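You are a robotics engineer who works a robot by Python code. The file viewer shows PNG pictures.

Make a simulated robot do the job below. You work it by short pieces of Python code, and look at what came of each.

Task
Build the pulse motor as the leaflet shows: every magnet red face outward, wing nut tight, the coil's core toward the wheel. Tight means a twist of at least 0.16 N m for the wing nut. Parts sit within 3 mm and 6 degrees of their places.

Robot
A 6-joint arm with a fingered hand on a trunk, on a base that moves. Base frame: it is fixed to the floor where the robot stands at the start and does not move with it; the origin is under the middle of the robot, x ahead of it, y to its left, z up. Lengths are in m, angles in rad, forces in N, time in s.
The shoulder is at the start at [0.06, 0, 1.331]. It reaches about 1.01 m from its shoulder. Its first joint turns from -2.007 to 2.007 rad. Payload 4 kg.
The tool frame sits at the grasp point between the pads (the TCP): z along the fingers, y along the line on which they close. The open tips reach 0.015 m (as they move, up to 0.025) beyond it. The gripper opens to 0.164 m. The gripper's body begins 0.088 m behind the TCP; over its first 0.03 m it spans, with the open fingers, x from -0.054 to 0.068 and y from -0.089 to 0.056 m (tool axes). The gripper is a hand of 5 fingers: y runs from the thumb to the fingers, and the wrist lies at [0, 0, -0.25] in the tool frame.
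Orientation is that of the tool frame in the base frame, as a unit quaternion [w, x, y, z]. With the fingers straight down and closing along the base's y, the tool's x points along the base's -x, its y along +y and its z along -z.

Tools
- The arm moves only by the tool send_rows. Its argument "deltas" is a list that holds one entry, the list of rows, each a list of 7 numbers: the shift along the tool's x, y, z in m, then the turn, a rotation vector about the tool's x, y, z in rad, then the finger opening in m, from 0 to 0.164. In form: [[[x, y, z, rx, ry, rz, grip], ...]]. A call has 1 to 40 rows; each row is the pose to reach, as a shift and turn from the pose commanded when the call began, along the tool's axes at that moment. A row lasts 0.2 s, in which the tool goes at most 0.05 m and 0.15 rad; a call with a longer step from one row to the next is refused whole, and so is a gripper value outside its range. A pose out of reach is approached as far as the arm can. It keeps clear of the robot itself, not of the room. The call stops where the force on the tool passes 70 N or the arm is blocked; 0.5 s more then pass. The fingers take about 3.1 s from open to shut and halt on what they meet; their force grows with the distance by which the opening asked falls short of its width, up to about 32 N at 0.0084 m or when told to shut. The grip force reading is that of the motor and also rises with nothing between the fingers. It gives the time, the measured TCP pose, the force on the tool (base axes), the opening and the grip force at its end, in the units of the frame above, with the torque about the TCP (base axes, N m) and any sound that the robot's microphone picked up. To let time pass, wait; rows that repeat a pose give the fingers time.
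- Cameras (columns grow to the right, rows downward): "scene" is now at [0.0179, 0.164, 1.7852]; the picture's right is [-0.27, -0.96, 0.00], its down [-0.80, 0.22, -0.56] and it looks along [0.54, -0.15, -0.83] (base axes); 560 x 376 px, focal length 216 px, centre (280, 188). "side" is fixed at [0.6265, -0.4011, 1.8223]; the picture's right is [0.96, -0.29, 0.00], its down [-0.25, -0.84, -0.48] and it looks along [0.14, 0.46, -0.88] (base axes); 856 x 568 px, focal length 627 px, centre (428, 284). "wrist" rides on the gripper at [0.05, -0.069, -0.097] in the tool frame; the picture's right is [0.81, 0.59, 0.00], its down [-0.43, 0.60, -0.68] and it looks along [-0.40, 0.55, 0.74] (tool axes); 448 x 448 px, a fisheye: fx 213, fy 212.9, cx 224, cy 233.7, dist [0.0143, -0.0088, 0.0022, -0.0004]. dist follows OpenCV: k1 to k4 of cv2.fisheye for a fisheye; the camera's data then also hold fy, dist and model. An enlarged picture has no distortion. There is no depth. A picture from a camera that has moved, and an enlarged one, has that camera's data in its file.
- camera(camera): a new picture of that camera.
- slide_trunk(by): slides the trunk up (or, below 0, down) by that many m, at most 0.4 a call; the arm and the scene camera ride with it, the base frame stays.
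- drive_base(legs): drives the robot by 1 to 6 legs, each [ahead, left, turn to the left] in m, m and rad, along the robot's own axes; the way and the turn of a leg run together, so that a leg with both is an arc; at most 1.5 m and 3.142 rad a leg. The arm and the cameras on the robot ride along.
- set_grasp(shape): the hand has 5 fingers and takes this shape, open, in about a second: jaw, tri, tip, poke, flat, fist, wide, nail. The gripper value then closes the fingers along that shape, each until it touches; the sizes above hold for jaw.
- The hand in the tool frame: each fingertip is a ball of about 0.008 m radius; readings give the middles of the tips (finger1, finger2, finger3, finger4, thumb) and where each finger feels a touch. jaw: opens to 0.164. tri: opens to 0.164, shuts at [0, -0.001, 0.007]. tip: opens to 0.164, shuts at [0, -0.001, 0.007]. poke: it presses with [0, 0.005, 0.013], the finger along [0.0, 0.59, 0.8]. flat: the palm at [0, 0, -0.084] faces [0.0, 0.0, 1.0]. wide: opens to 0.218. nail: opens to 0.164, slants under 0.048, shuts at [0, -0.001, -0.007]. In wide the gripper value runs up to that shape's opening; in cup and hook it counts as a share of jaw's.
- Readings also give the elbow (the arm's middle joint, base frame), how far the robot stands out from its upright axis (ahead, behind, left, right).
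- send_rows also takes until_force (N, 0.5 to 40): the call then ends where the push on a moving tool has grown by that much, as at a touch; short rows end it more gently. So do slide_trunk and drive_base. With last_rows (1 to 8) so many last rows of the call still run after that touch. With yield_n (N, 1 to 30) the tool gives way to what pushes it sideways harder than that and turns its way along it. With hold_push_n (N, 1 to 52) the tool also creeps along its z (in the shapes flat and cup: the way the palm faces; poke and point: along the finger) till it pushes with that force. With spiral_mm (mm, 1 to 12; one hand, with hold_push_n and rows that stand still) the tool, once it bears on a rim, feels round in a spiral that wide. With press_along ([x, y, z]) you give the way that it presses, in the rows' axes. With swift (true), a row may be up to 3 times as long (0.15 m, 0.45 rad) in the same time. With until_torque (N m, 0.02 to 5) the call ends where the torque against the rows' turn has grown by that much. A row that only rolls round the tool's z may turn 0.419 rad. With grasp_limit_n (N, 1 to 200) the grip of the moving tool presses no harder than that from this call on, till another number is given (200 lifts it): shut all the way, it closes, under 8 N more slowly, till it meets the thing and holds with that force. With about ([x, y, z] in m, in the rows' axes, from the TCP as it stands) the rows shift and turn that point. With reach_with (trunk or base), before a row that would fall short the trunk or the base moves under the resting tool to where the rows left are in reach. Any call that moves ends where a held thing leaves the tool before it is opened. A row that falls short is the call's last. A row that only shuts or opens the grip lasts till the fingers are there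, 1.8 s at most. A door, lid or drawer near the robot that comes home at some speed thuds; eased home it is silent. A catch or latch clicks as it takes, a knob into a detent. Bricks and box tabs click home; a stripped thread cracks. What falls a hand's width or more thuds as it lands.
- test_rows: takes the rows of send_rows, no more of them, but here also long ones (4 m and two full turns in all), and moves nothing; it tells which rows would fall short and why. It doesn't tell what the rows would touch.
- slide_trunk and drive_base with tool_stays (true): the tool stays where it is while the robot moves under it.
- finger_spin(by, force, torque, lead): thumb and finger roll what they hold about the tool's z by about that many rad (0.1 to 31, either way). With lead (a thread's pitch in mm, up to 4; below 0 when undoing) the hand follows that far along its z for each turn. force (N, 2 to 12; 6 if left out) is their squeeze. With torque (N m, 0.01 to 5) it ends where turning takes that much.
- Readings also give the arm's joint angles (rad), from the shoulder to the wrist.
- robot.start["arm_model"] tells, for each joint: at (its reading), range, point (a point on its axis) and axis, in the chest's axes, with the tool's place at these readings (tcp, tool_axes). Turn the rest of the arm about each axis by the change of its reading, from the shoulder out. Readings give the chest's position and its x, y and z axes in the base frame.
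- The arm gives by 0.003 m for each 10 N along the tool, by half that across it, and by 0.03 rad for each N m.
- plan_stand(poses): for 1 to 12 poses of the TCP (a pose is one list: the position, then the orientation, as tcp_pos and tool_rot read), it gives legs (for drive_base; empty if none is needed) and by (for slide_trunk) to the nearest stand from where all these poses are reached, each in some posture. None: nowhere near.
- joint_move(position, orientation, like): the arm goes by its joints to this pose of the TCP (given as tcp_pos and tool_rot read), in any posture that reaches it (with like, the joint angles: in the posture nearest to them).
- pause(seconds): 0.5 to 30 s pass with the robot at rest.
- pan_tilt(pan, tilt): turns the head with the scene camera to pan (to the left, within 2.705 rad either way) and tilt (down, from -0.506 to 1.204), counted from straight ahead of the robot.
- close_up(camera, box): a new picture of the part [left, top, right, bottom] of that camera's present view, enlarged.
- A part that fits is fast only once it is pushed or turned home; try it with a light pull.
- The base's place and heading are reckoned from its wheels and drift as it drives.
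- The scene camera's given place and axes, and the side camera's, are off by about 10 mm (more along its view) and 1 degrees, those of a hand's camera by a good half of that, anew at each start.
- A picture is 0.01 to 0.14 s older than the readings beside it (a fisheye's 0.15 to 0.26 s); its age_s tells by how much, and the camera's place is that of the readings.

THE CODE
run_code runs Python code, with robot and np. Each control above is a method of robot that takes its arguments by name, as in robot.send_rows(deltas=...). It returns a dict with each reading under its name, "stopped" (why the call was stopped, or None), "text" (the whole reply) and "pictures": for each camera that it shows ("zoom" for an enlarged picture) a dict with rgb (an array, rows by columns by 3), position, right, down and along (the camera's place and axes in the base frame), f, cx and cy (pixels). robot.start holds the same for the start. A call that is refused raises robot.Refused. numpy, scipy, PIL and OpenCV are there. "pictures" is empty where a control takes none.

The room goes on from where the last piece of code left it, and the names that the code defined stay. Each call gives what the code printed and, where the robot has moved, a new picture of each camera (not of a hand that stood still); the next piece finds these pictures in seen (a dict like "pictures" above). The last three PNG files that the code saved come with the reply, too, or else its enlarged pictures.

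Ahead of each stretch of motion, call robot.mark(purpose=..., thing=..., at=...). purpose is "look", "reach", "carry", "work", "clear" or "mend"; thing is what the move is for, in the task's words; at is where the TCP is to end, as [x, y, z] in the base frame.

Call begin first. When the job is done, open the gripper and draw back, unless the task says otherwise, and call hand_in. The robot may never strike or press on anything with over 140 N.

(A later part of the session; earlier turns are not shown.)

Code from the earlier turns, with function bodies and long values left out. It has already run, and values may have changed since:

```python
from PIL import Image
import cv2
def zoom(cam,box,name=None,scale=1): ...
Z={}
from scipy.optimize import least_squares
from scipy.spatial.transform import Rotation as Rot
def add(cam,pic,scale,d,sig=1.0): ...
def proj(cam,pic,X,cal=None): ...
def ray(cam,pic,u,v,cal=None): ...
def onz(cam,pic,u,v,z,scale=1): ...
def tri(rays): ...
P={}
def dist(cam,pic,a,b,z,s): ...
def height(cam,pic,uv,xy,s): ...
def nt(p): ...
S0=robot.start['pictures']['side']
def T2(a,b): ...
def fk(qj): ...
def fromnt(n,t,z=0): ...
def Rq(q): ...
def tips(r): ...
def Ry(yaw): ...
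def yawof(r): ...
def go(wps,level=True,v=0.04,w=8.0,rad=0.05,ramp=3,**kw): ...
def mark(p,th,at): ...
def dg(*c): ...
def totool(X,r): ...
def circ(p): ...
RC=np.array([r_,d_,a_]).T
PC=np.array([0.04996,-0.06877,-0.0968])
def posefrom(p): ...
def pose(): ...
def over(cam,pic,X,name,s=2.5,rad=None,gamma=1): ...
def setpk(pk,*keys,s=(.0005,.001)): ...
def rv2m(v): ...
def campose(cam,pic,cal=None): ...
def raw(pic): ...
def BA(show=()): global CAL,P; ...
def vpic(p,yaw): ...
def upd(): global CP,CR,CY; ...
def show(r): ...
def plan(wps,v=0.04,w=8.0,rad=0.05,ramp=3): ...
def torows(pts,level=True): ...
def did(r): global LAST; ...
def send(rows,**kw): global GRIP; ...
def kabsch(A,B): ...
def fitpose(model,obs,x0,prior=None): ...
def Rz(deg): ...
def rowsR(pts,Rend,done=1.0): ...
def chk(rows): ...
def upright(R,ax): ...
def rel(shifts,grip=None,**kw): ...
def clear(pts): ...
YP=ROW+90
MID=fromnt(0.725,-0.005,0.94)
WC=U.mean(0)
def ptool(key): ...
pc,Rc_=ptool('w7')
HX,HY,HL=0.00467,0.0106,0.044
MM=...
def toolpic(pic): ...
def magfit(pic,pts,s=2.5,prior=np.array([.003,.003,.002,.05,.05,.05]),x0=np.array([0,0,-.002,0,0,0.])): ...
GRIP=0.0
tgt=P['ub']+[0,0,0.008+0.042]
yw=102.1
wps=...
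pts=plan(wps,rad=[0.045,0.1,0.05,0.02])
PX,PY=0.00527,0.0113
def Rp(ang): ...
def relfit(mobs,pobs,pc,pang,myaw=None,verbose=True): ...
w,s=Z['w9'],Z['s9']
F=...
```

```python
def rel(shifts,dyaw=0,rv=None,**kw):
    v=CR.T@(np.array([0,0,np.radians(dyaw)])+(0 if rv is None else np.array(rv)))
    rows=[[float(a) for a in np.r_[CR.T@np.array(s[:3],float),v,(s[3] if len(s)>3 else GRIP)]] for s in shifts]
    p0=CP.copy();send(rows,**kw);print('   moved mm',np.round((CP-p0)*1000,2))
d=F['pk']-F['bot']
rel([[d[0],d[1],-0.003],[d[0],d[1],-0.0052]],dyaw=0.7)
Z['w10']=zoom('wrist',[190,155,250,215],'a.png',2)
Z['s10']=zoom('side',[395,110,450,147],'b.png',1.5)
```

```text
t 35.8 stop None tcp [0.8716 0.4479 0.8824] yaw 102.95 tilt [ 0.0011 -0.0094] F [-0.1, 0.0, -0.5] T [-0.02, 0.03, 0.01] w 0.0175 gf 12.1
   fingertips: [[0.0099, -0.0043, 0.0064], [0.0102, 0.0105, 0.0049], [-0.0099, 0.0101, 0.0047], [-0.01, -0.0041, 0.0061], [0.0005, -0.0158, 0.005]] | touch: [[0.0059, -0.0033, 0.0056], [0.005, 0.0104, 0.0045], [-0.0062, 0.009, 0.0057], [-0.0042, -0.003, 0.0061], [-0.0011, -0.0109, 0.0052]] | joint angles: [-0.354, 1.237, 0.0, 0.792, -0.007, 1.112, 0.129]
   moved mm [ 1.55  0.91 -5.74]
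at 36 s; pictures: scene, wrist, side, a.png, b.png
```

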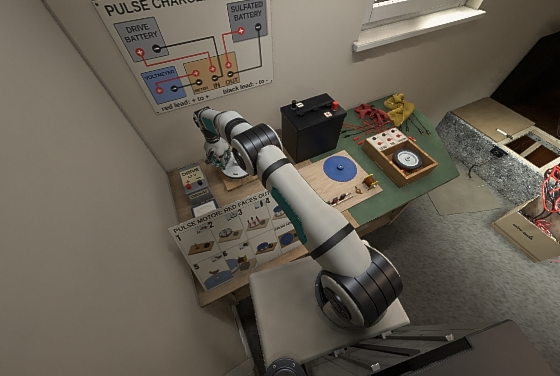

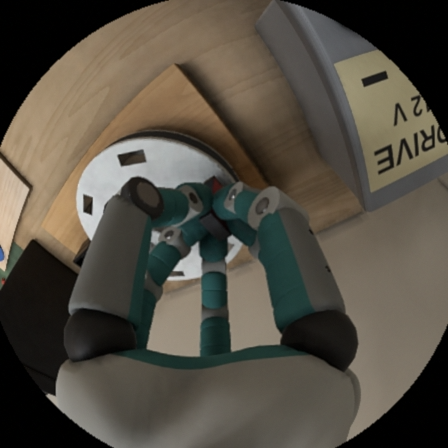

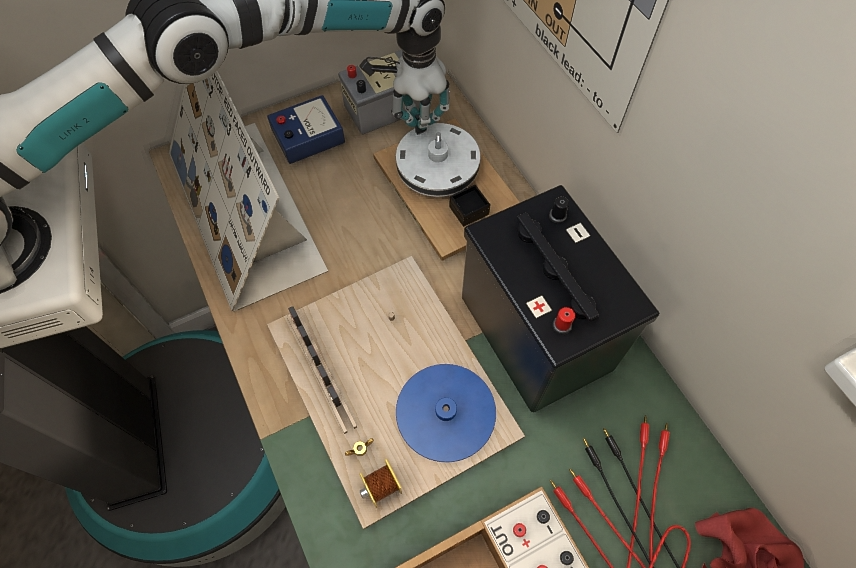

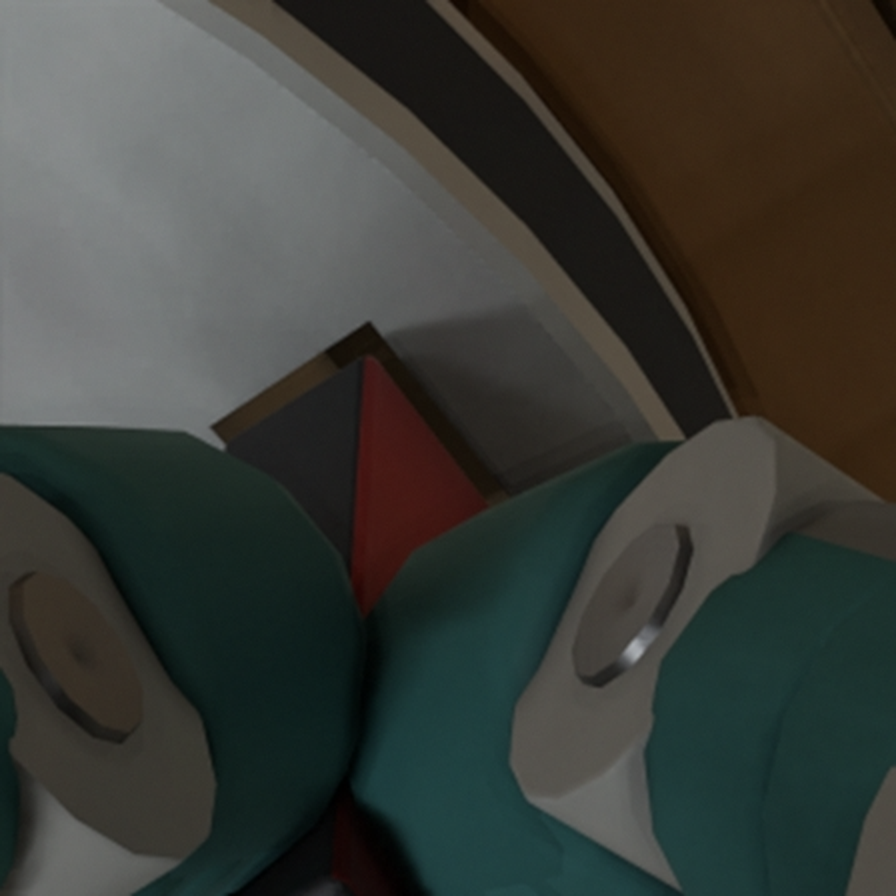

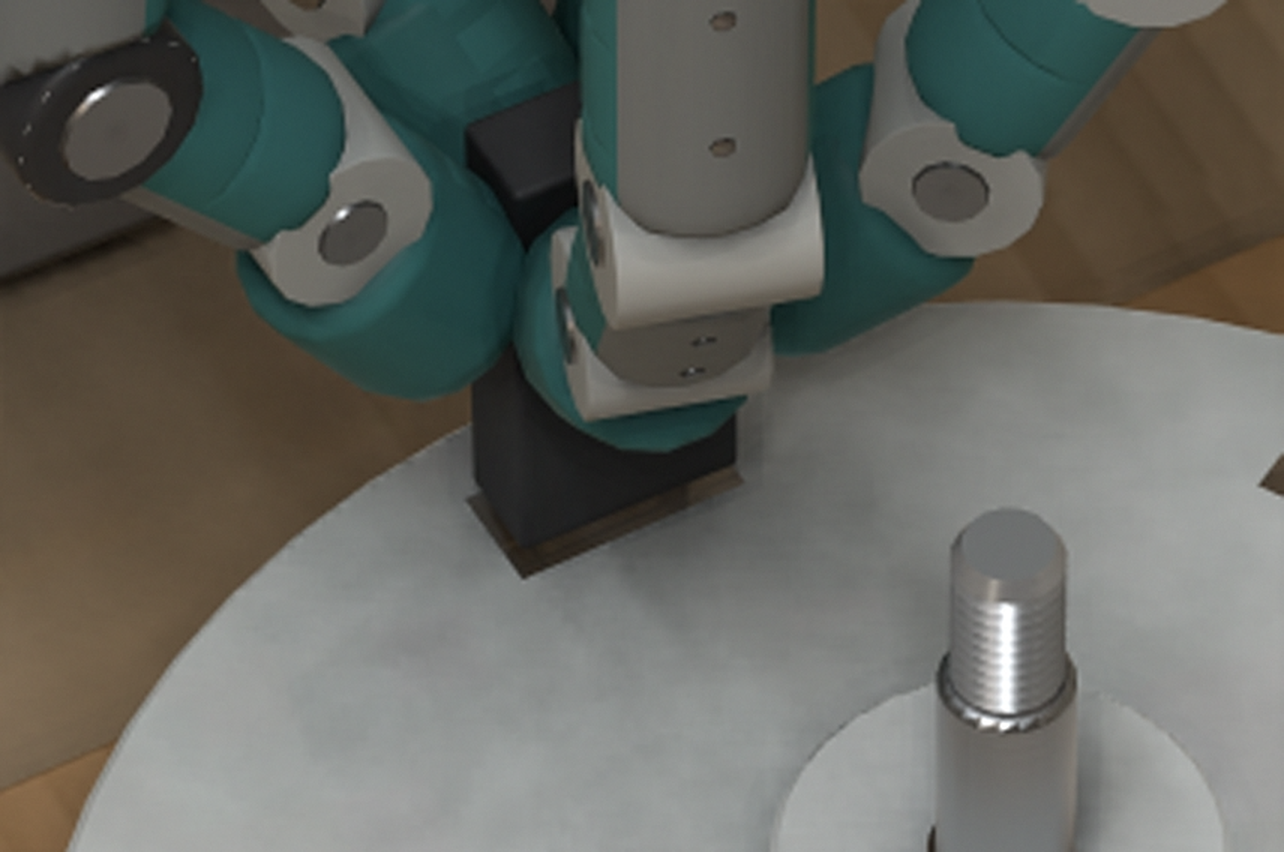

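```python
rel([[0.0002,0,-d] for d in (0.003,0.006,0.010,0.015,0.019,0.022,0.0245,0.027)],until_force=2.5)
print('bottom z',(CP+CR@F['bt'])[2]-WC[2])
Z['s11']=zoom('side',[395,110,450,147],'b.png',1.2)
```

```text
t 38.1 stop stopped in row 8: the force on the tool changed by as much as was asked; the commanded pose now lies on the row's line, as far along as the tool got tcp [0.8714 0.4488 0.8577] yaw 102.99 tilt [ 0.0006 -0.0083] F [0.3, -1.3, -0.2] T [-0.04, 0.01, 0.01] w 0.0172 gf 11.8
   fingertips: [[0.0099, -0.0043, 0.0064], [0.0102, 0.0105, 0.0049], [-0.0099, 0.0101, 0.0047], [-0.01, -0.0041, 0.0061], [0.0005, -0.0158, 0.005]] | touch: [[0.0055, -0.0036, 0.0068], [0.0053, 0.0097, 0.0051], [-0.0054, 0.0097, 0.0058], [-0.005, -0.0031, 0.0061], [0.0, -0.0114, 0.0041]] | joint angles: [-0.356, 1.292, 0.0, 0.754, -0.007, 1.096, 0.131] | stopped in row 8: the force on the tool changed by as much as was asked; the commanded pose now lies on the row's line, as far along as the tool got
   moved mm [ -0.23   0.87 -24.69]
bottom z -0.02343427894834116
at 38 s; pictures: scene, wrist, side, b.png
```

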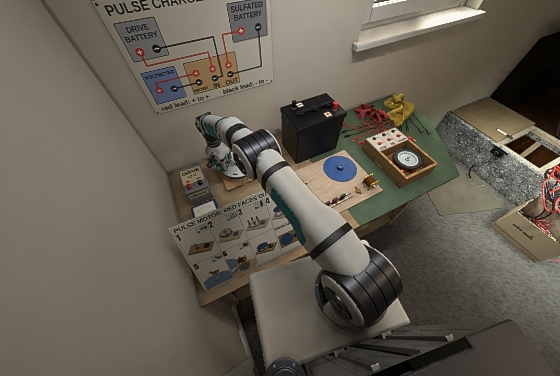

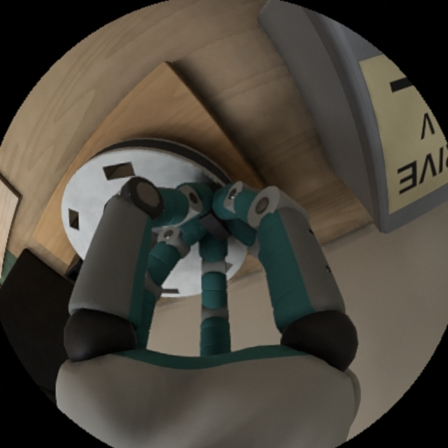

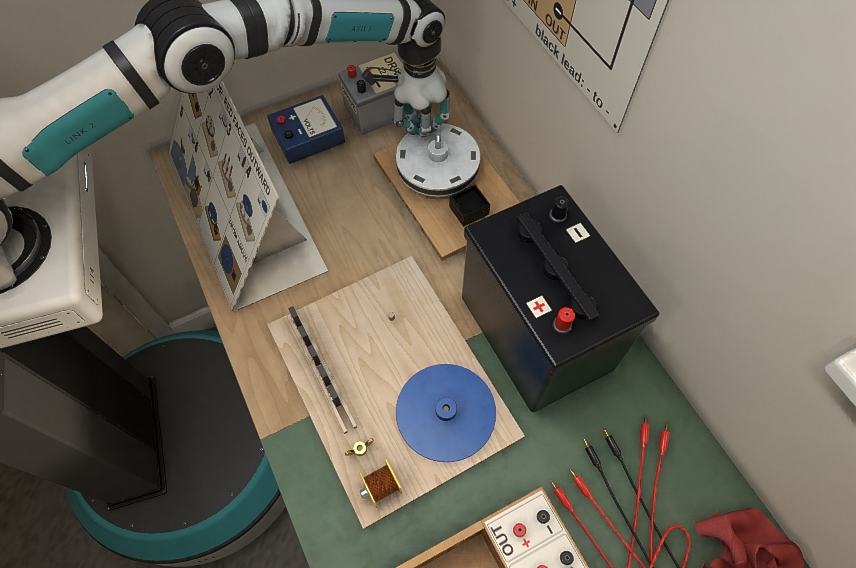

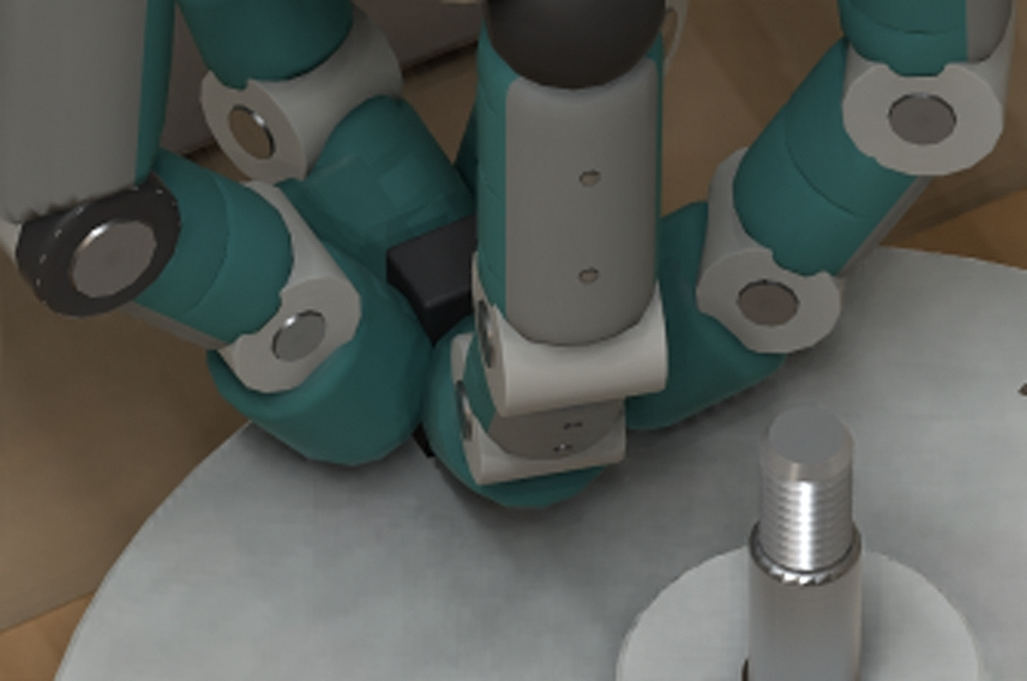

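```python
def leave_and_hover(m,name,via=(),ymid=160,prev='magnet'):
    global GRIP
    p0=CP.copy();hov=P[m]+[0,0,0.026]
    first=[[0,0,0,0,0,0,0.030]]
    GRIP=0.030
    wps=[(p0+[0,0,0.085],CY,0.030)]+list(via)+[(MID,ymid,0.033),(hov+[0.004,0.004,0.045],YP,0.035),(hov,YP,0.035)]
    pts=plan(wps,rad=[0.035]+[0.05]*len(via)+[0.1,0.03]);print(len(pts),clear(pts))
    rows=chk(first+torows(pts))
    mark('clear',prev,p0+[0,0,.06])
    mark('reach',name,P[m])
    send(rows)
def wheelpics(tag):
    Z['s'+tag]=zoom('side',[385,112,495,205],'b.png',1.5)
def magpic(tag): Z['w'+tag]=zoom('wrist',[170,150,280,260],'a.png',2)
leave_and_hover('m5','magnet 2',via=[(np.r_[P['uc'][:2]+[-.015,.005],0.943],112,0.03)],prev='magnet 1')
magpic('12');wheelpics('12')
over('wrist',Z['w12'],[P['m5']+Ry(YP)@MM[k] for k in MM],'a.png',2)
```

```text
20 [0.058 0.073]
t 44.2 stop None tcp [ 0.5701 -0.0401  0.858 ] yaw 191.17 tilt [-0.0022  0.0005] F [1.3, 1.0, 0.6] T [0.03, -0.03, 0.02] w 0.0343 gf 0.1
   fingertips: [[0.024, -0.007, 0.0072], [0.0146, 0.0203, 0.0059], [-0.0152, 0.0199, 0.0066], [-0.023, -0.0078, 0.0062], [0.0002, -0.0254, 0.0066]] | joint angles: [0.553, 0.646, 0.0, 2.061, -0.003, 0.436, -2.318]
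at 44 s; pictures: scene, wrist, side, b.png, a.png
```

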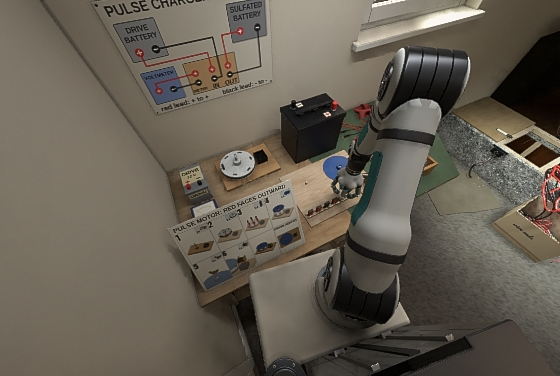

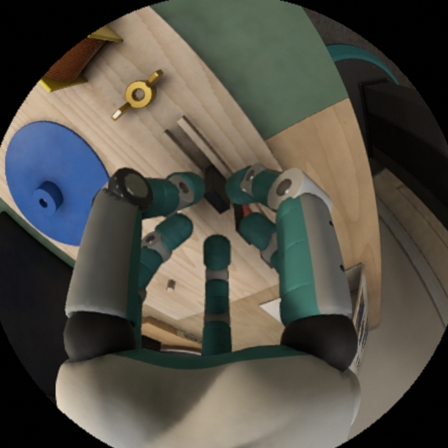

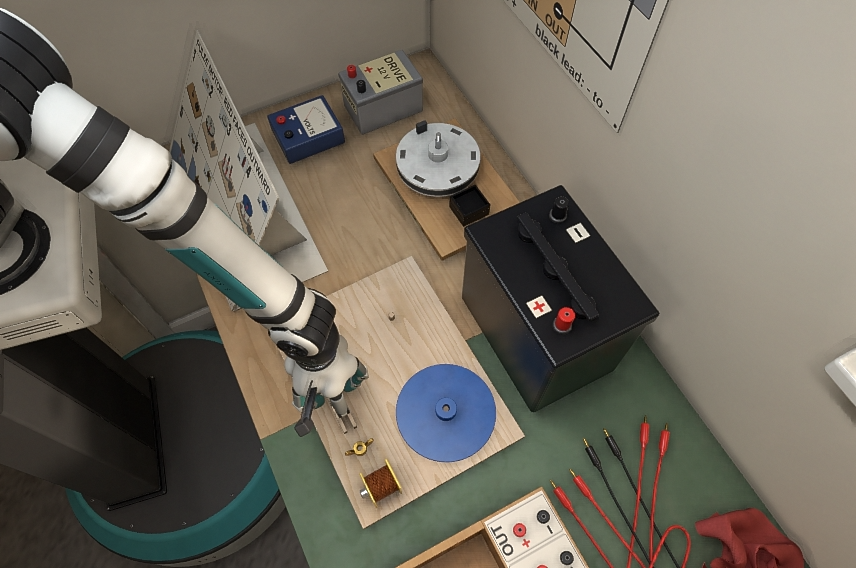

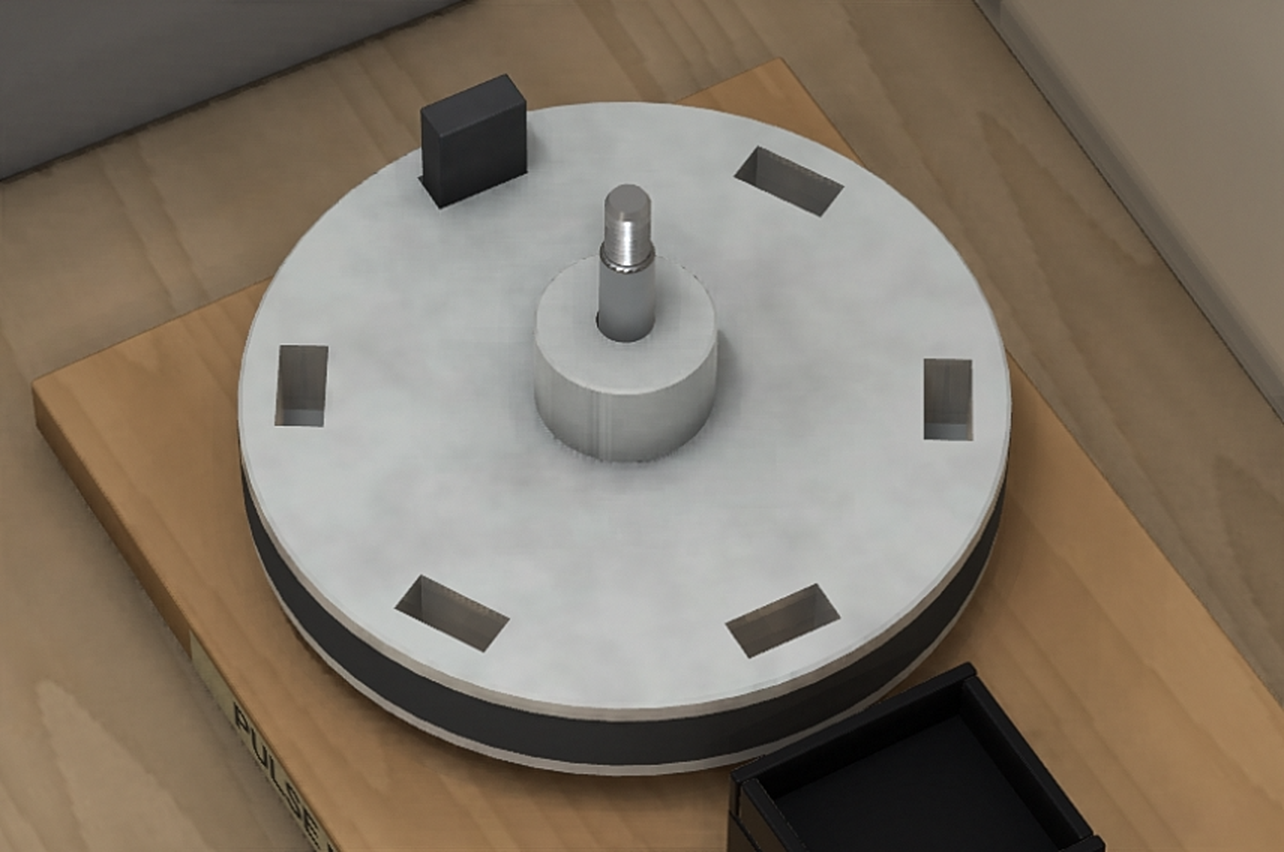

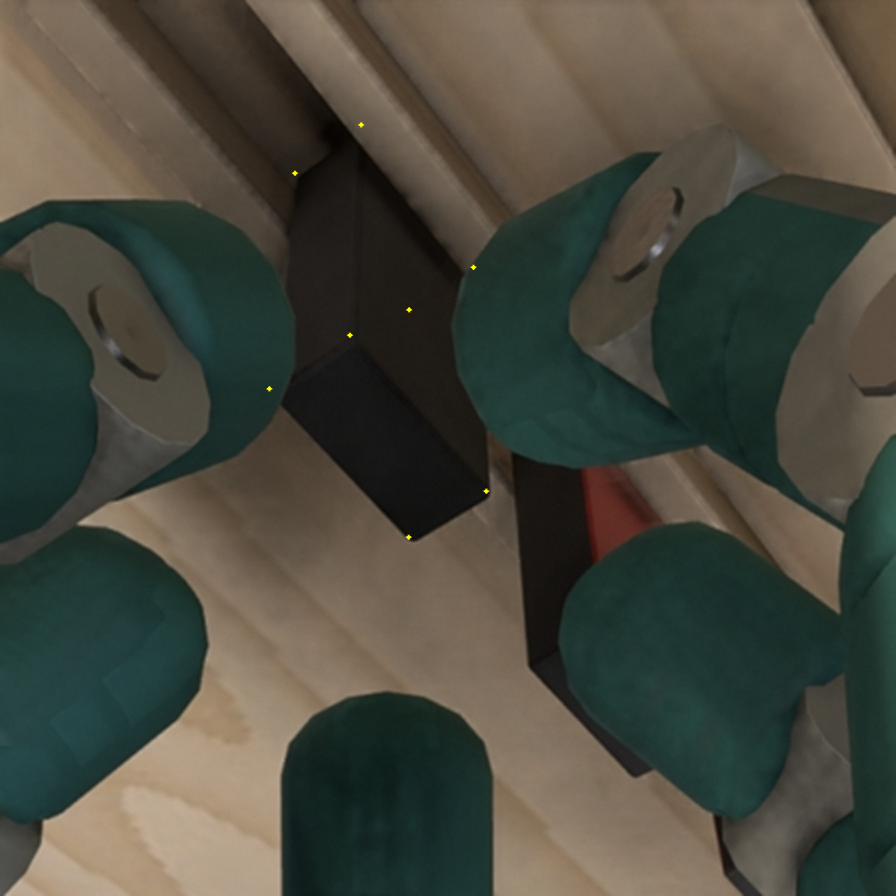

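```python
from scipy import ndimage as ndi
def pockets(pic,phase,which):
    g=pic['rgb'].astype(float).mean(2);out={}
    for k in which:
        ang=phase+60*'abcdef'.index(k);c=WC+0.07095*np.array([np.cos(np.radians(ang)),np.sin(np.radians(ang)),0])
        poly=proj('side',pic,np.array([c+Ry(ang)@[a*(PX+.0035),b*(PY+.006),0] for a,b in[(1,1),(1,-1),(-1,-1),(-1,1)]]))
        m=np.zeros(g.shape,np.uint8);cv2.fillPoly(m,[poly.astype(np.int32)],1);m=m>0
        hi=np.percentile(g[m],85);lab,n=ndi.label((g<hi*0.78)&m);s=ndi.sum(m,lab,range(1,n+1));b=ndi.binary_fill_holes(lab==1+np.argmax(s))
        v,u=ndi.center_of_mass(b);out[k]=onz('side',pic,u+.5,v+.5,WC[2])
    return out
def wheelfit(pic,phase,which):
    o=pockets(pic,phase,which)
    def res(x): return np.concatenate([(x[:2]+0.07095*np.array([np.cos(np.radians(x[2]+60*'abcdef'.index(k))),np.sin(np.radians(x[2]+60*'abcdef'.index(k)))])-p[:2]) for k,p in o.items()]+[(x[:2]-WC[:2])*0.3])*1000
    s=least_squares(res,np.r_[WC[:2],phase]);print('wheel',s.x,'res',np.round(s.fun,2));return s.x
def pocket(W,k):
    ang=W[2]+60*'abcdef'.index(k);return np.r_[W[:2]+0.07095*np.array([np.cos(np.radians(ang)),np.sin(np.radians(ang))]),WC[2]],ang
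wheelfit(Z['s7'],42.1,'abcdef');W=wheelfit(Z['s12'],42.1,'acdef')
def grasp(top,name):
    global GRIP
    tgt=top+[0,0,-0.0010]
    mark('reach',name,tgt)
    pts=plan([(tgt,YP,0.033)],v=0.012,ramp=2)
    pts=np.vstack([pts,np.r_[tgt,YP,0.0]])
    send(torows(pts),grasp_limit_n=12)
top=onz('wrist',Z['w12'],*dg((357,343),(281,403),(413,542),(490,496)),P['m5'][2],2);print(top-P['m5'])
grasp(top,'magnet 2')
```

```text
wheel [ 0.8856  0.3784 42.1148] res [-0.09 -0.09 -0.09 -0.03 -0.03  0.1   0.03  0.09  0.13  0.03  0.04 -0.09 -0.03 -0.03]
wheel [ 0.8856  0.3783 40.9488] res [-0.08 -0.12 -0.09  0.05  0.01  0.09  0.14  0.03  0.02 -0.04 -0.01 -0.06]
[-0.0001  0.0012  0.    ]
t 46.4 stop None tcp [ 0.5706 -0.0386  0.8313] yaw 191.67 tilt [ 0.0051 -0.0024] F [-1.2, -1.2, -0.6] T [-0.03, 0.0, -0.03] w 0.0184 gf 0.0
   fingertips: [[0.0122, -0.0038, 0.0072], [0.0101, 0.0142, 0.006], [-0.0111, 0.0142, 0.0075], [-0.0128, -0.0036, 0.0077], [0.0006, -0.0189, 0.0078]] | touch: [[0.0051, -0.0041, 0.007], -, [-0.005, 0.0099, 0.0072], -, [0.0001, -0.0122, 0.0072]] | joint angles: [0.552, 0.71, 0.0, 2.046, 0.002, 0.379, -2.33]
at 46 s; pictures: scene, wrist, side
```

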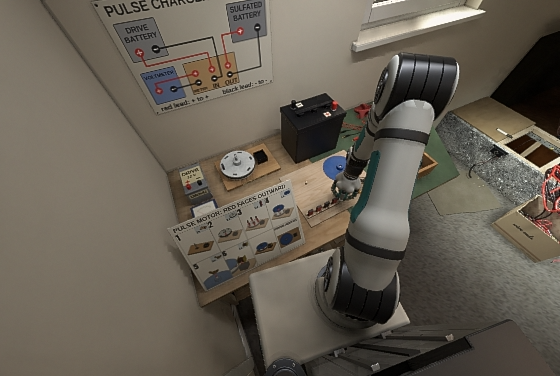

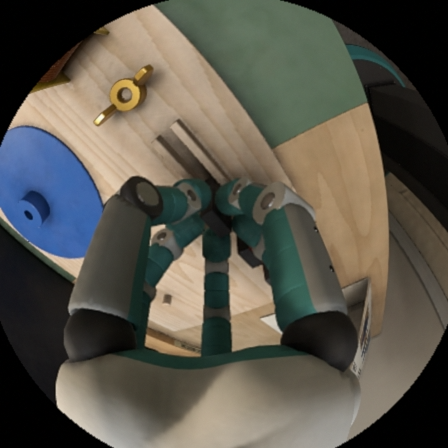

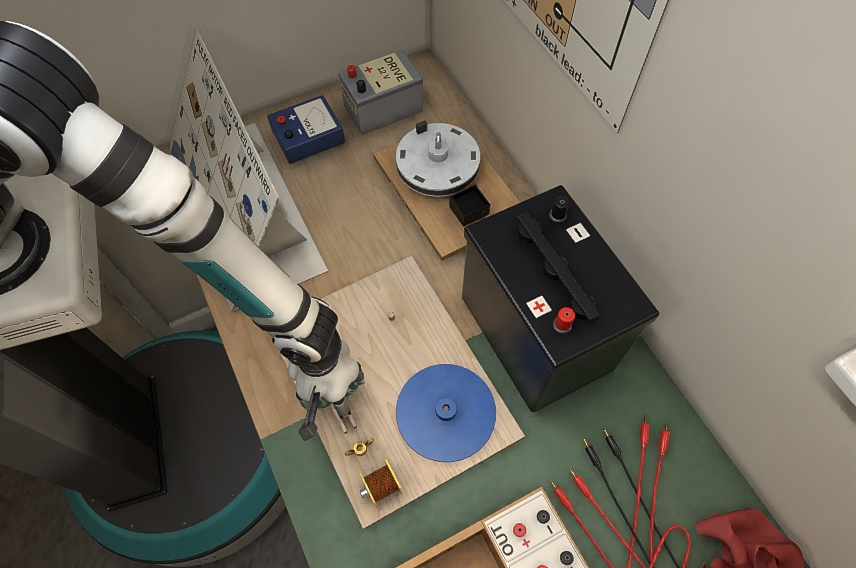

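```python
did(robot.pause(seconds=0.5))
Z['w13']=zoom('wrist',[170,150,280,260],'a.png',2)
```

```text
t 46.9 stop None tcp [ 0.5705 -0.0386  0.8311] yaw 191.66 tilt [ 0.0049 -0.0025] F [-0.6, 0.3, -0.4] T [0.0, 0.0, -0.02] w 0.0181 gf 8.3
   mean force: [0.24, 0.16, 0.3] | fingertips: [[0.0114, -0.0026, 0.0075], [0.0103, 0.0146, 0.0062], [-0.0096, 0.0129, 0.0057], [-0.0104, -0.0028, 0.0059], [0.0, -0.0166, 0.0065]] | touch: [[0.0052, -0.0034, 0.007], [0.0052, 0.0115, 0.006], [-0.005, 0.011, 0.0056], [-0.0056, -0.0026, 0.0056], [-0.0007, -0.0111, 0.0057]] | joint angles: [0.552, 0.71, 0.0, 2.046, 0.002, 0.379, -2.328]
at 47 s; pictures: scene, wrist, side, a.png
```

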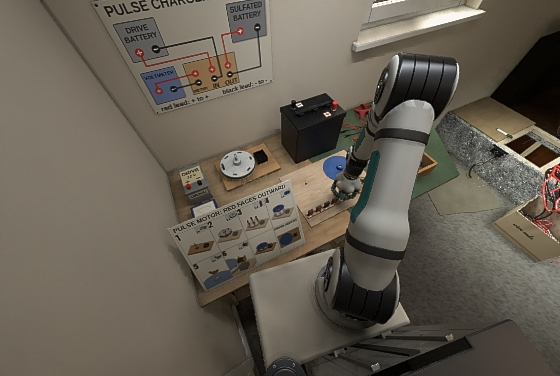

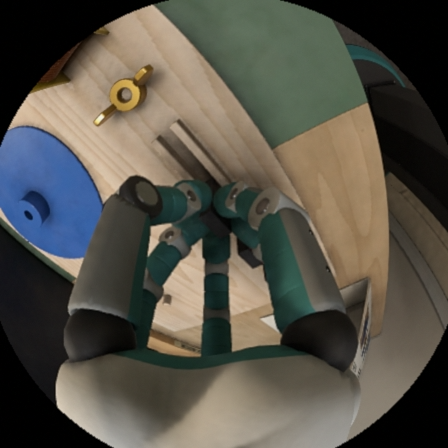

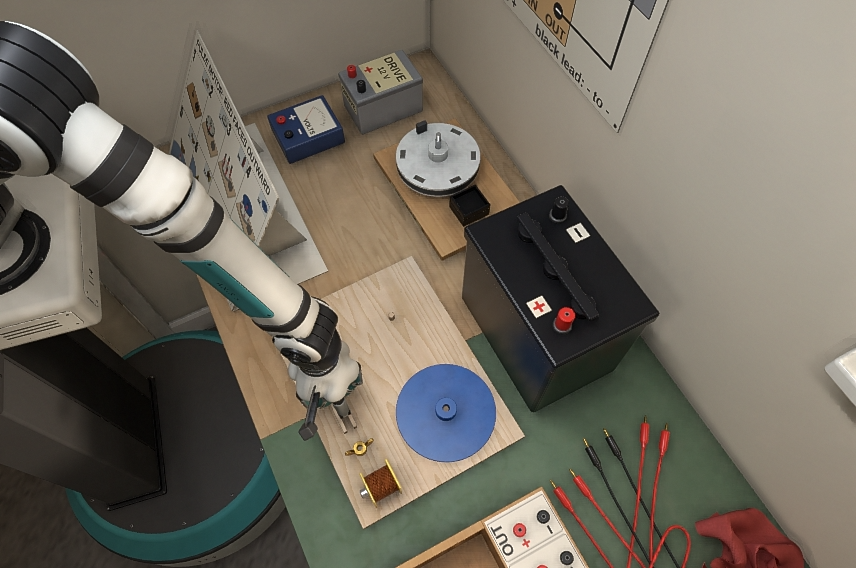

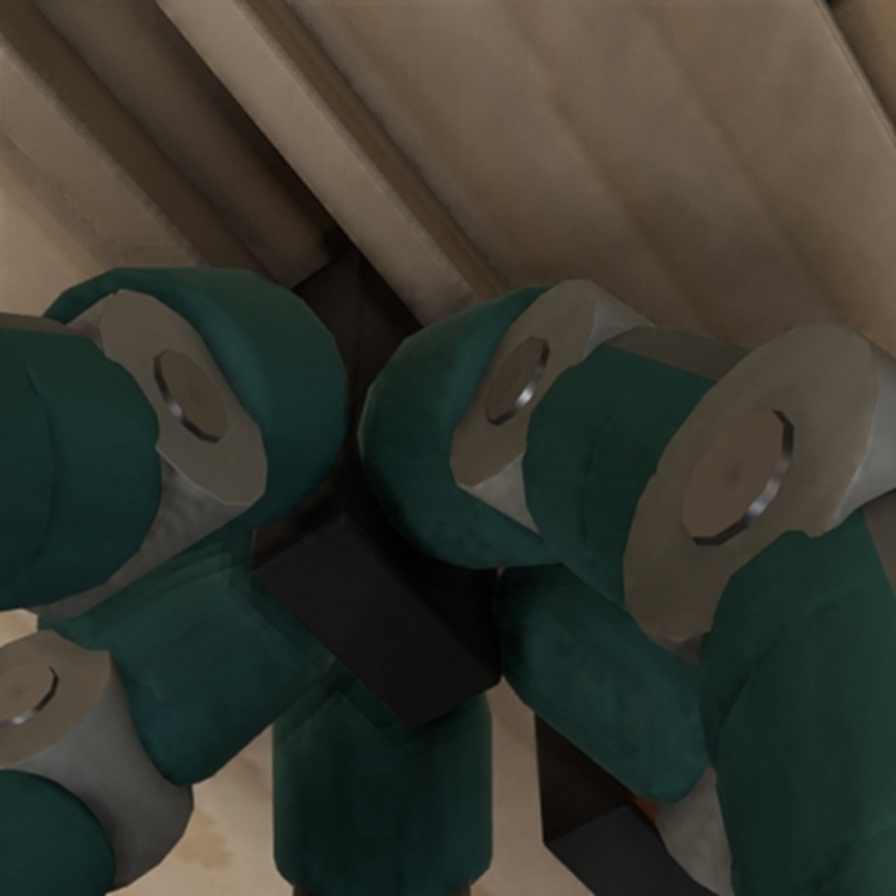

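```python
def bright(name,g=0.6):
    im=np.array(Image.open(name)).astype(float)/255;Image.fromarray((im**g*255).astype('uint8')).save(name)
def lookins(tag,pc):
    Z['w'+tag]=zoom('wrist',[178,160,258,250],'a.png',2.5);bright('a.png')
    u=proj('side',S0,pc+[0,0,.022]);Z['s'+tag]=zoom('side',[int(u[0]-30),int(u[1]-22),int(u[0]+30),int(u[1]+22)],'b.png',1.5);bright('b.png')
    u=proj('scene',robot.camera(camera='scene')['pictures']['scene'],pc+[0,0,.022]);Z['c'+tag]=zoom('scene',[int(u[0]-20),int(u[1]-14),int(u[0]+20),int(u[1]+14)],'c.png',1.5);bright('c.png')
def carry(k,red,name,via=(),lo=-70):
    global GRIP,PCK,PANG
    GRIP=0.0
    pc,ang=pocket(W,k);yw=ang if red=='+' else ang-180
    yw=(yw-lo)%360+lo
    tgt=pc+[0,0,0.0412+0.0065]
    dy=yw-YP
    wps=[(CP+[0,0,0.085],YP+dy*0.05,0),(MID+[0,0,-.005],YP+dy*0.45,0)]+[(v,YP+dy*0.85,0) for v in via]+[(tgt+[0,0,0.04],yw-dy*0.01,0),(tgt,yw,0)]
    pts=plan(wps,rad=[0.045,0.1]+[0.05]*len(via)+[0.025]);print(len(pts),clear(pts),'yaw',yw)
    mark('carry',name,tgt-[0,0,.03])
    PCK,PANG=pc,yw
    return pts
send(chk(torows(carry('e','-','magnet 2'))))
lookins('14',PCK)
```

```text
17 [0.08  0.057] yaw 100.94881025206655
t 50.9 stop None tcp [0.8987 0.3104 0.8888] yaw 100.85 tilt [-0.0049  0.0038] F [0.0, 0.2, -1.4] T [0.05, 0.0, 0.0] w 0.018 gf 8.4
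   fingertips: [[0.0096, -0.004, 0.0069], [0.01, 0.0132, 0.005], [-0.0101, 0.0115, 0.0048], [-0.0104, -0.0028, 0.0059], [0.0, -0.0166, 0.0065]] | touch: [[0.0054, -0.0036, 0.0077], [0.0062, 0.0102, 0.0051], [-0.0055, 0.0107, 0.0053], [-0.0055, -0.0029, 0.0063], [0.0002, -0.0113, 0.0065]] | joint angles: [-0.155, 1.19, 0.0, 0.866, 0.007, 1.087, -0.038]
at 51 s; pictures: scene, wrist, side, a.png, b.png, c.png
```

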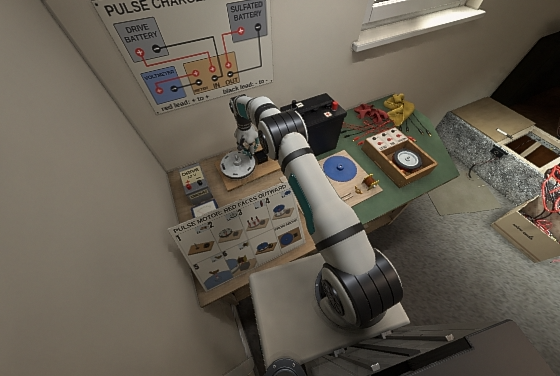

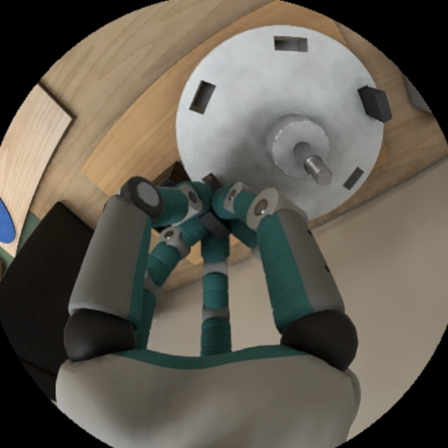

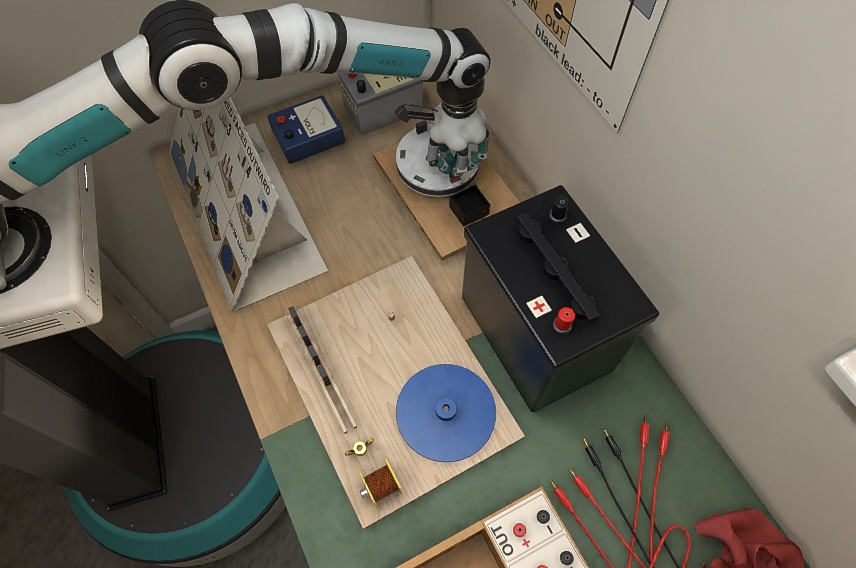

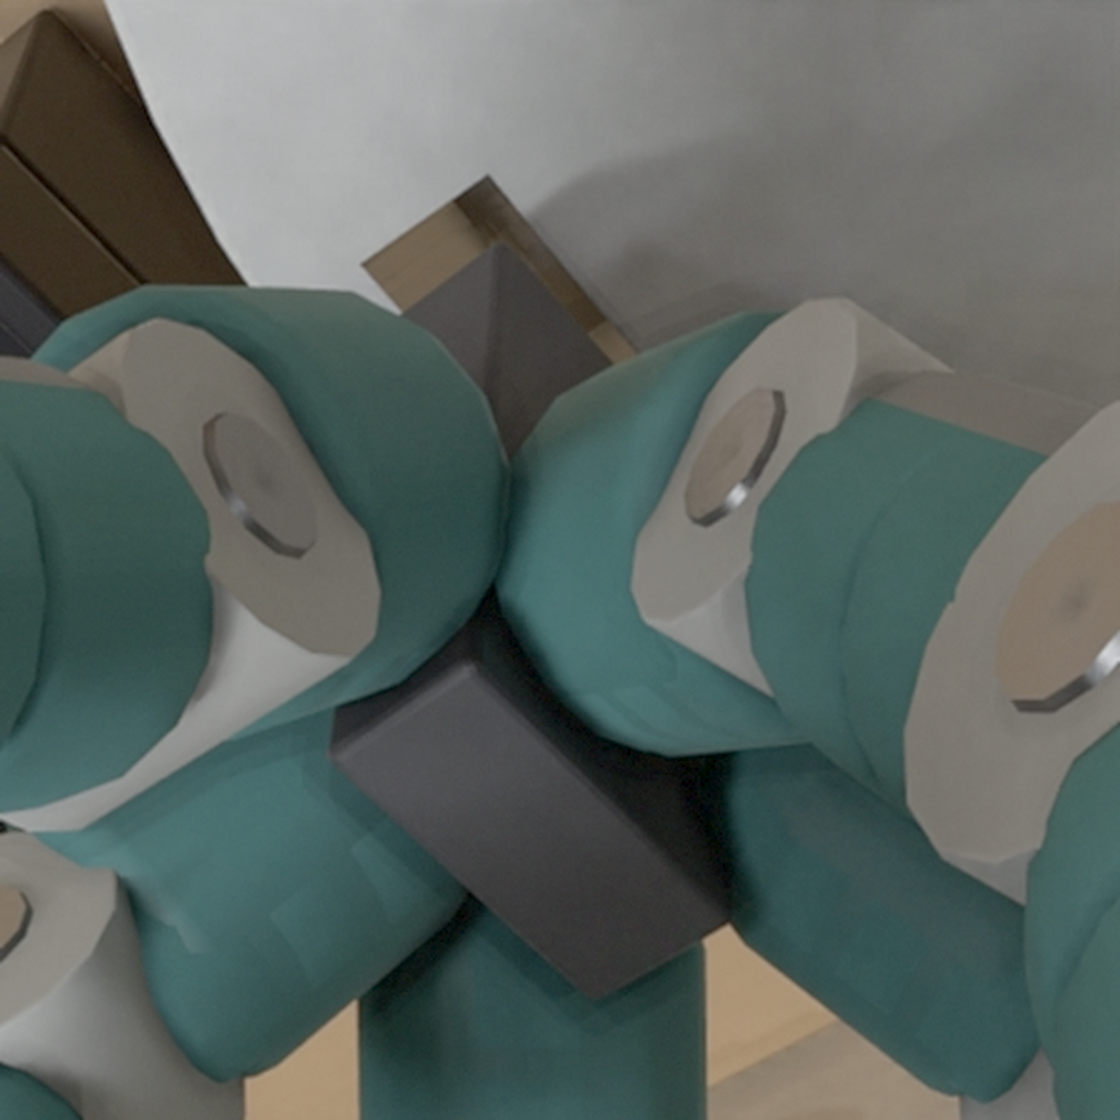

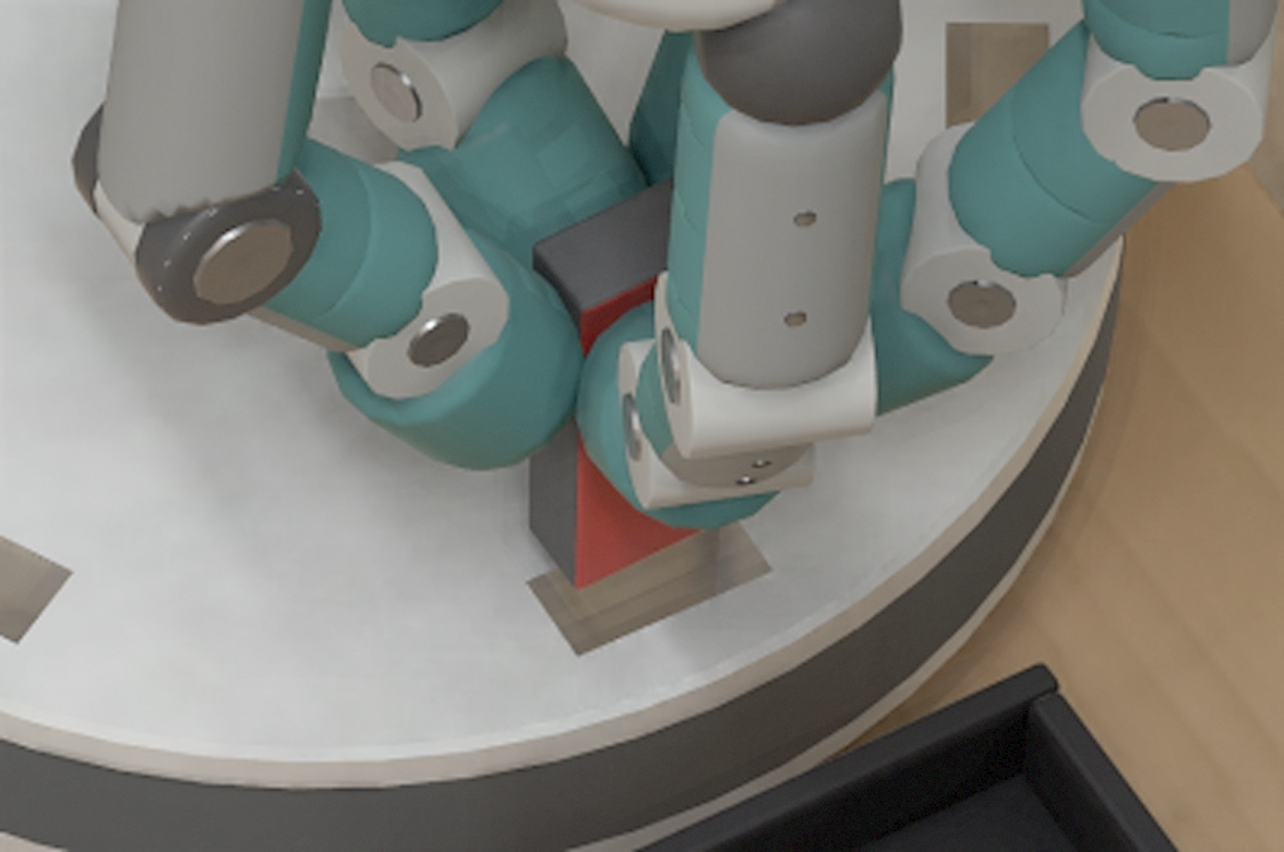

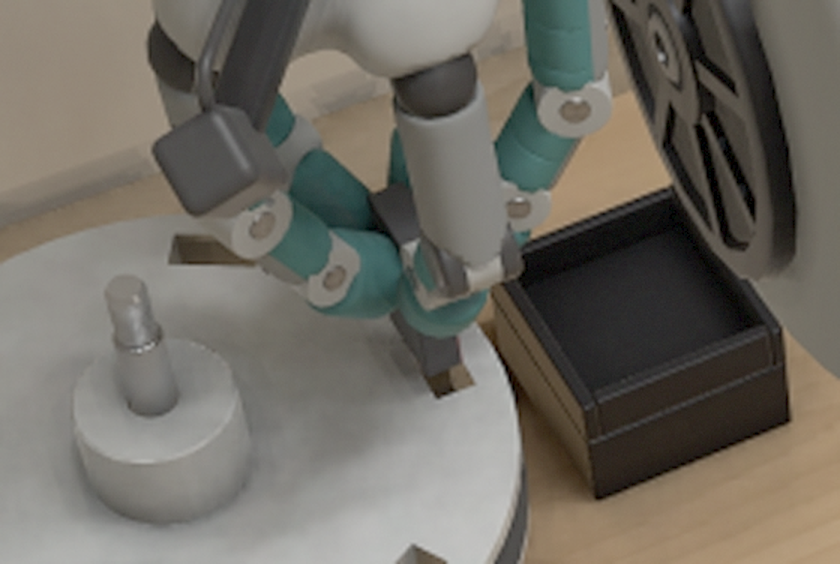

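```python
def RF(tag,wm={},sm={},cm={},wp={},sp_={},cp={}):
    w,s,c=Z['w'+tag],Z['s'+tag],Z['c'+tag]
    mk=lambda a,b,d:[('wrist',w,2.5,n,uv) for n,uv in a.items()]+[('side',s,1.5,n,uv) for n,uv in b.items()]+[('scene',c,1.5,n,uv) for n,uv in d.items()]
    return relfit(mk(wm,sm,cm),mk(wp,sp_,cp),PCK,PANG)
import inspect
def relfit(mobs,pobs,pc,pang):
    R0=CR;p0=CP+CR@[0,0,-.003]
    sg=lambda c,p:max(0.6,p['f']*dict(wrist=0.00012/0.14,side=0.00015/1.25,scene=0.0003/1.1)[c])
    def off(c,x): return x[9:12] if c=='wrist' else (x[13:16] if c=='scene' else 0)
    def res(x):
        Rm=rv2m(x[3:6])@R0;pm=p0+x[:3];Rk=Ry(pang+np.degrees(x[8]));pk=pc+np.r_[x[6:8],x[12]]
        r=[]
        for c,p,s,n,uv in mobs:
            r.append((proj(c,p,Rm@MM[n]+pm-off(c,x))-np.array(uv)/s)/sg(c,p))
        for c,p,s,n,uv in pobs:
            X=pk+Rk@np.array([PX*(1 if n[0]=='+' else -1),PY*(1 if n[1]=='+' else -1),0])
            r.append((proj(c,p,X-off(c,x))-np.array(uv)/s)/sg(c,p))
        r.append(x/np.array([.003,.003,.002,.06,.06,.06,.0005,.0005,.01,.001,.001,.001,.0003,.0007,.0007,.0007]))
        return np.concatenate(r)
    s=least_squares(res,np.zeros(16),x_scale=.001);x=s.x
    Rm=rv2m(x[3:6])@R0;pm=p0+x[:3];Rk=Ry(pang+np.degrees(x[8]));pk=pc+np.r_[x[6:8],x[12]]
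    bot=Rm@[0,0,HL]+pm;C=np.linalg.inv(s.jac.T@s.jac)
    dy=(np.degrees(np.arctan2(Rk[1,0],Rk[0,0])-np.arctan2(Rm[1,0],Rm[0,0]))+180)%360-180
    fb=lambda x:rv2m(x[3:6])@R0@[0,0,HL]+x[:3]-np.r_[x[6:8],x[12]]
    Jb=np.array([(fb(x+1e-6*e)-fb(x))/1e-6 for e in np.eye(16)]).T
    print('res',np.round(s.fun[:-16],1));print('x mm',np.round(x*1000,1))
    print('bottom-pocket base',np.round((bot-pk)*1000,2),'+-',np.round(np.sqrt(np.diag(Jb@C@Jb.T))*1000,2),'pocket axes',np.round((bot-pk)@Rk*1000,2),'axis tilt',np.round(Rm[:2,2],4),'dyaw',round(dy,2),'+-',np.round(np.degrees(np.sqrt(C[5,5])),2))
    return dict(bot=bot,pk=pk,Rm=Rm,Rk=Rk,bt=(bot-x[9:12]-CP)@CR,w=x[9:12],dy=dy)
F=RF('14',{'t+-':(467,664),'t--':(329,753),'t-+':(595,1001),'t++':(733,921),'b+-':(497,242)},{'t+-':(533,247),'t--':(582,311),'b+-':(529,529),'b--':(577,589)},{'b+-':(426,377),'b--':(461,364)},
 {'+-':(489,175),'--':(361,264)},{'+-':(527,581),'--':(580,656),'-+':(772,570)},{'+-':(438,399),'--':(475,385)})
print(F['bt'])
```

```text
res [ 1.  -1.6 -1.7  1.6 -0.6 -0.  -0.  -0.5  1.  -1.8  0.2 -1.   0.8 -0.5  0.6 -1.4  0.8  1.   1.6  0.4  1.1 -0.9  0.1  1.   0.4  1.7 -0.5  1.2 -1.7  0.2 -0.2
  0.4 -2.2  0.7 -0.3 -0.4]
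x mm [ -0.8   0.2   1.   -8.4 -23.   38.6  -0.1   0.1   3.5   0.3  -0.2  -0.1  -0.1   0.1  -0.3   0.1]
bottom-pocket base [-0.32  1.59  8.2 ] +- [0.11 0.14 0.17] pocket axes [ 1.62 -0.01 -8.2 ] axis tilt [ 0.0182 -0.0043] dyaw -1.91 +- 0.29
[ 0.0001 -0.0001  0.0399]
at 51 s; pictures: none, as the robot has not moved
```

```python
def insert(F,tol=0.0003):
    Rt=F['Rk']@F['Rm'].T                      # turn that squares the magnet with the pocket
    rv=Rot.from_matrix(Rt).as_rotvec()
    arm=CR@F['bt']
    d=F['pk']-(F['bot']+Rt@arm-arm)
    h=-d[2]-0.0017
    rel([[d[0],d[1],-h*0.6],[d[0],d[1],-h]],rv=rv)
    e=F['pk']-(CP+CR@F['bt']+F['w']);print('   left mm',np.round(e*1000,2))
    h=-e[2]
    if np.linalg.norm(e[:2])>0.0012: print('too far off, not inserting');return
    rel([[e[0],e[1],-z] for z in (0.0005,h+0.0015,h+0.005,h+0.010,h+0.015,h+0.019,h+0.022,h+0.024,h+0.026)],until_force=2.5)
    dep=F['pk'][2]-(CP+CR@F['bt']+F['w'])[2];print('   depth',dep);return dep
insert(F)
```

```text
t 52.3 stop None tcp [0.9013 0.3067 0.8848] yaw 99.12 tilt [-0.0184  0.0094] F [0.2, -1.0, -0.1] T [-0.01, 0.01, 0.0] w 0.018 gf 8.7
   fingertips: [[0.0096, -0.004, 0.0069], [0.01, 0.0132, 0.005], [-0.0101, 0.0115, 0.0048], [-0.0104, -0.0028, 0.0059], [0.0, -0.0166, 0.0065]] | touch: [[0.005, -0.0041, 0.0068], [0.0055, 0.0099, 0.0052], [-0.0052, 0.0106, 0.0059], [-0.0056, -0.0028, 0.0053], [0.0007, -0.011, 0.0054]] | joint angles: [-0.148, 1.222, 0.0, 0.82, 0.012, 1.114, -0.019]
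   moved mm [ 2.65 -3.66 -4.02]
   left mm [-1.79  1.85 -4.19]
too far off, not inserting
at 52 s; pictures: scene, wrist, side
```

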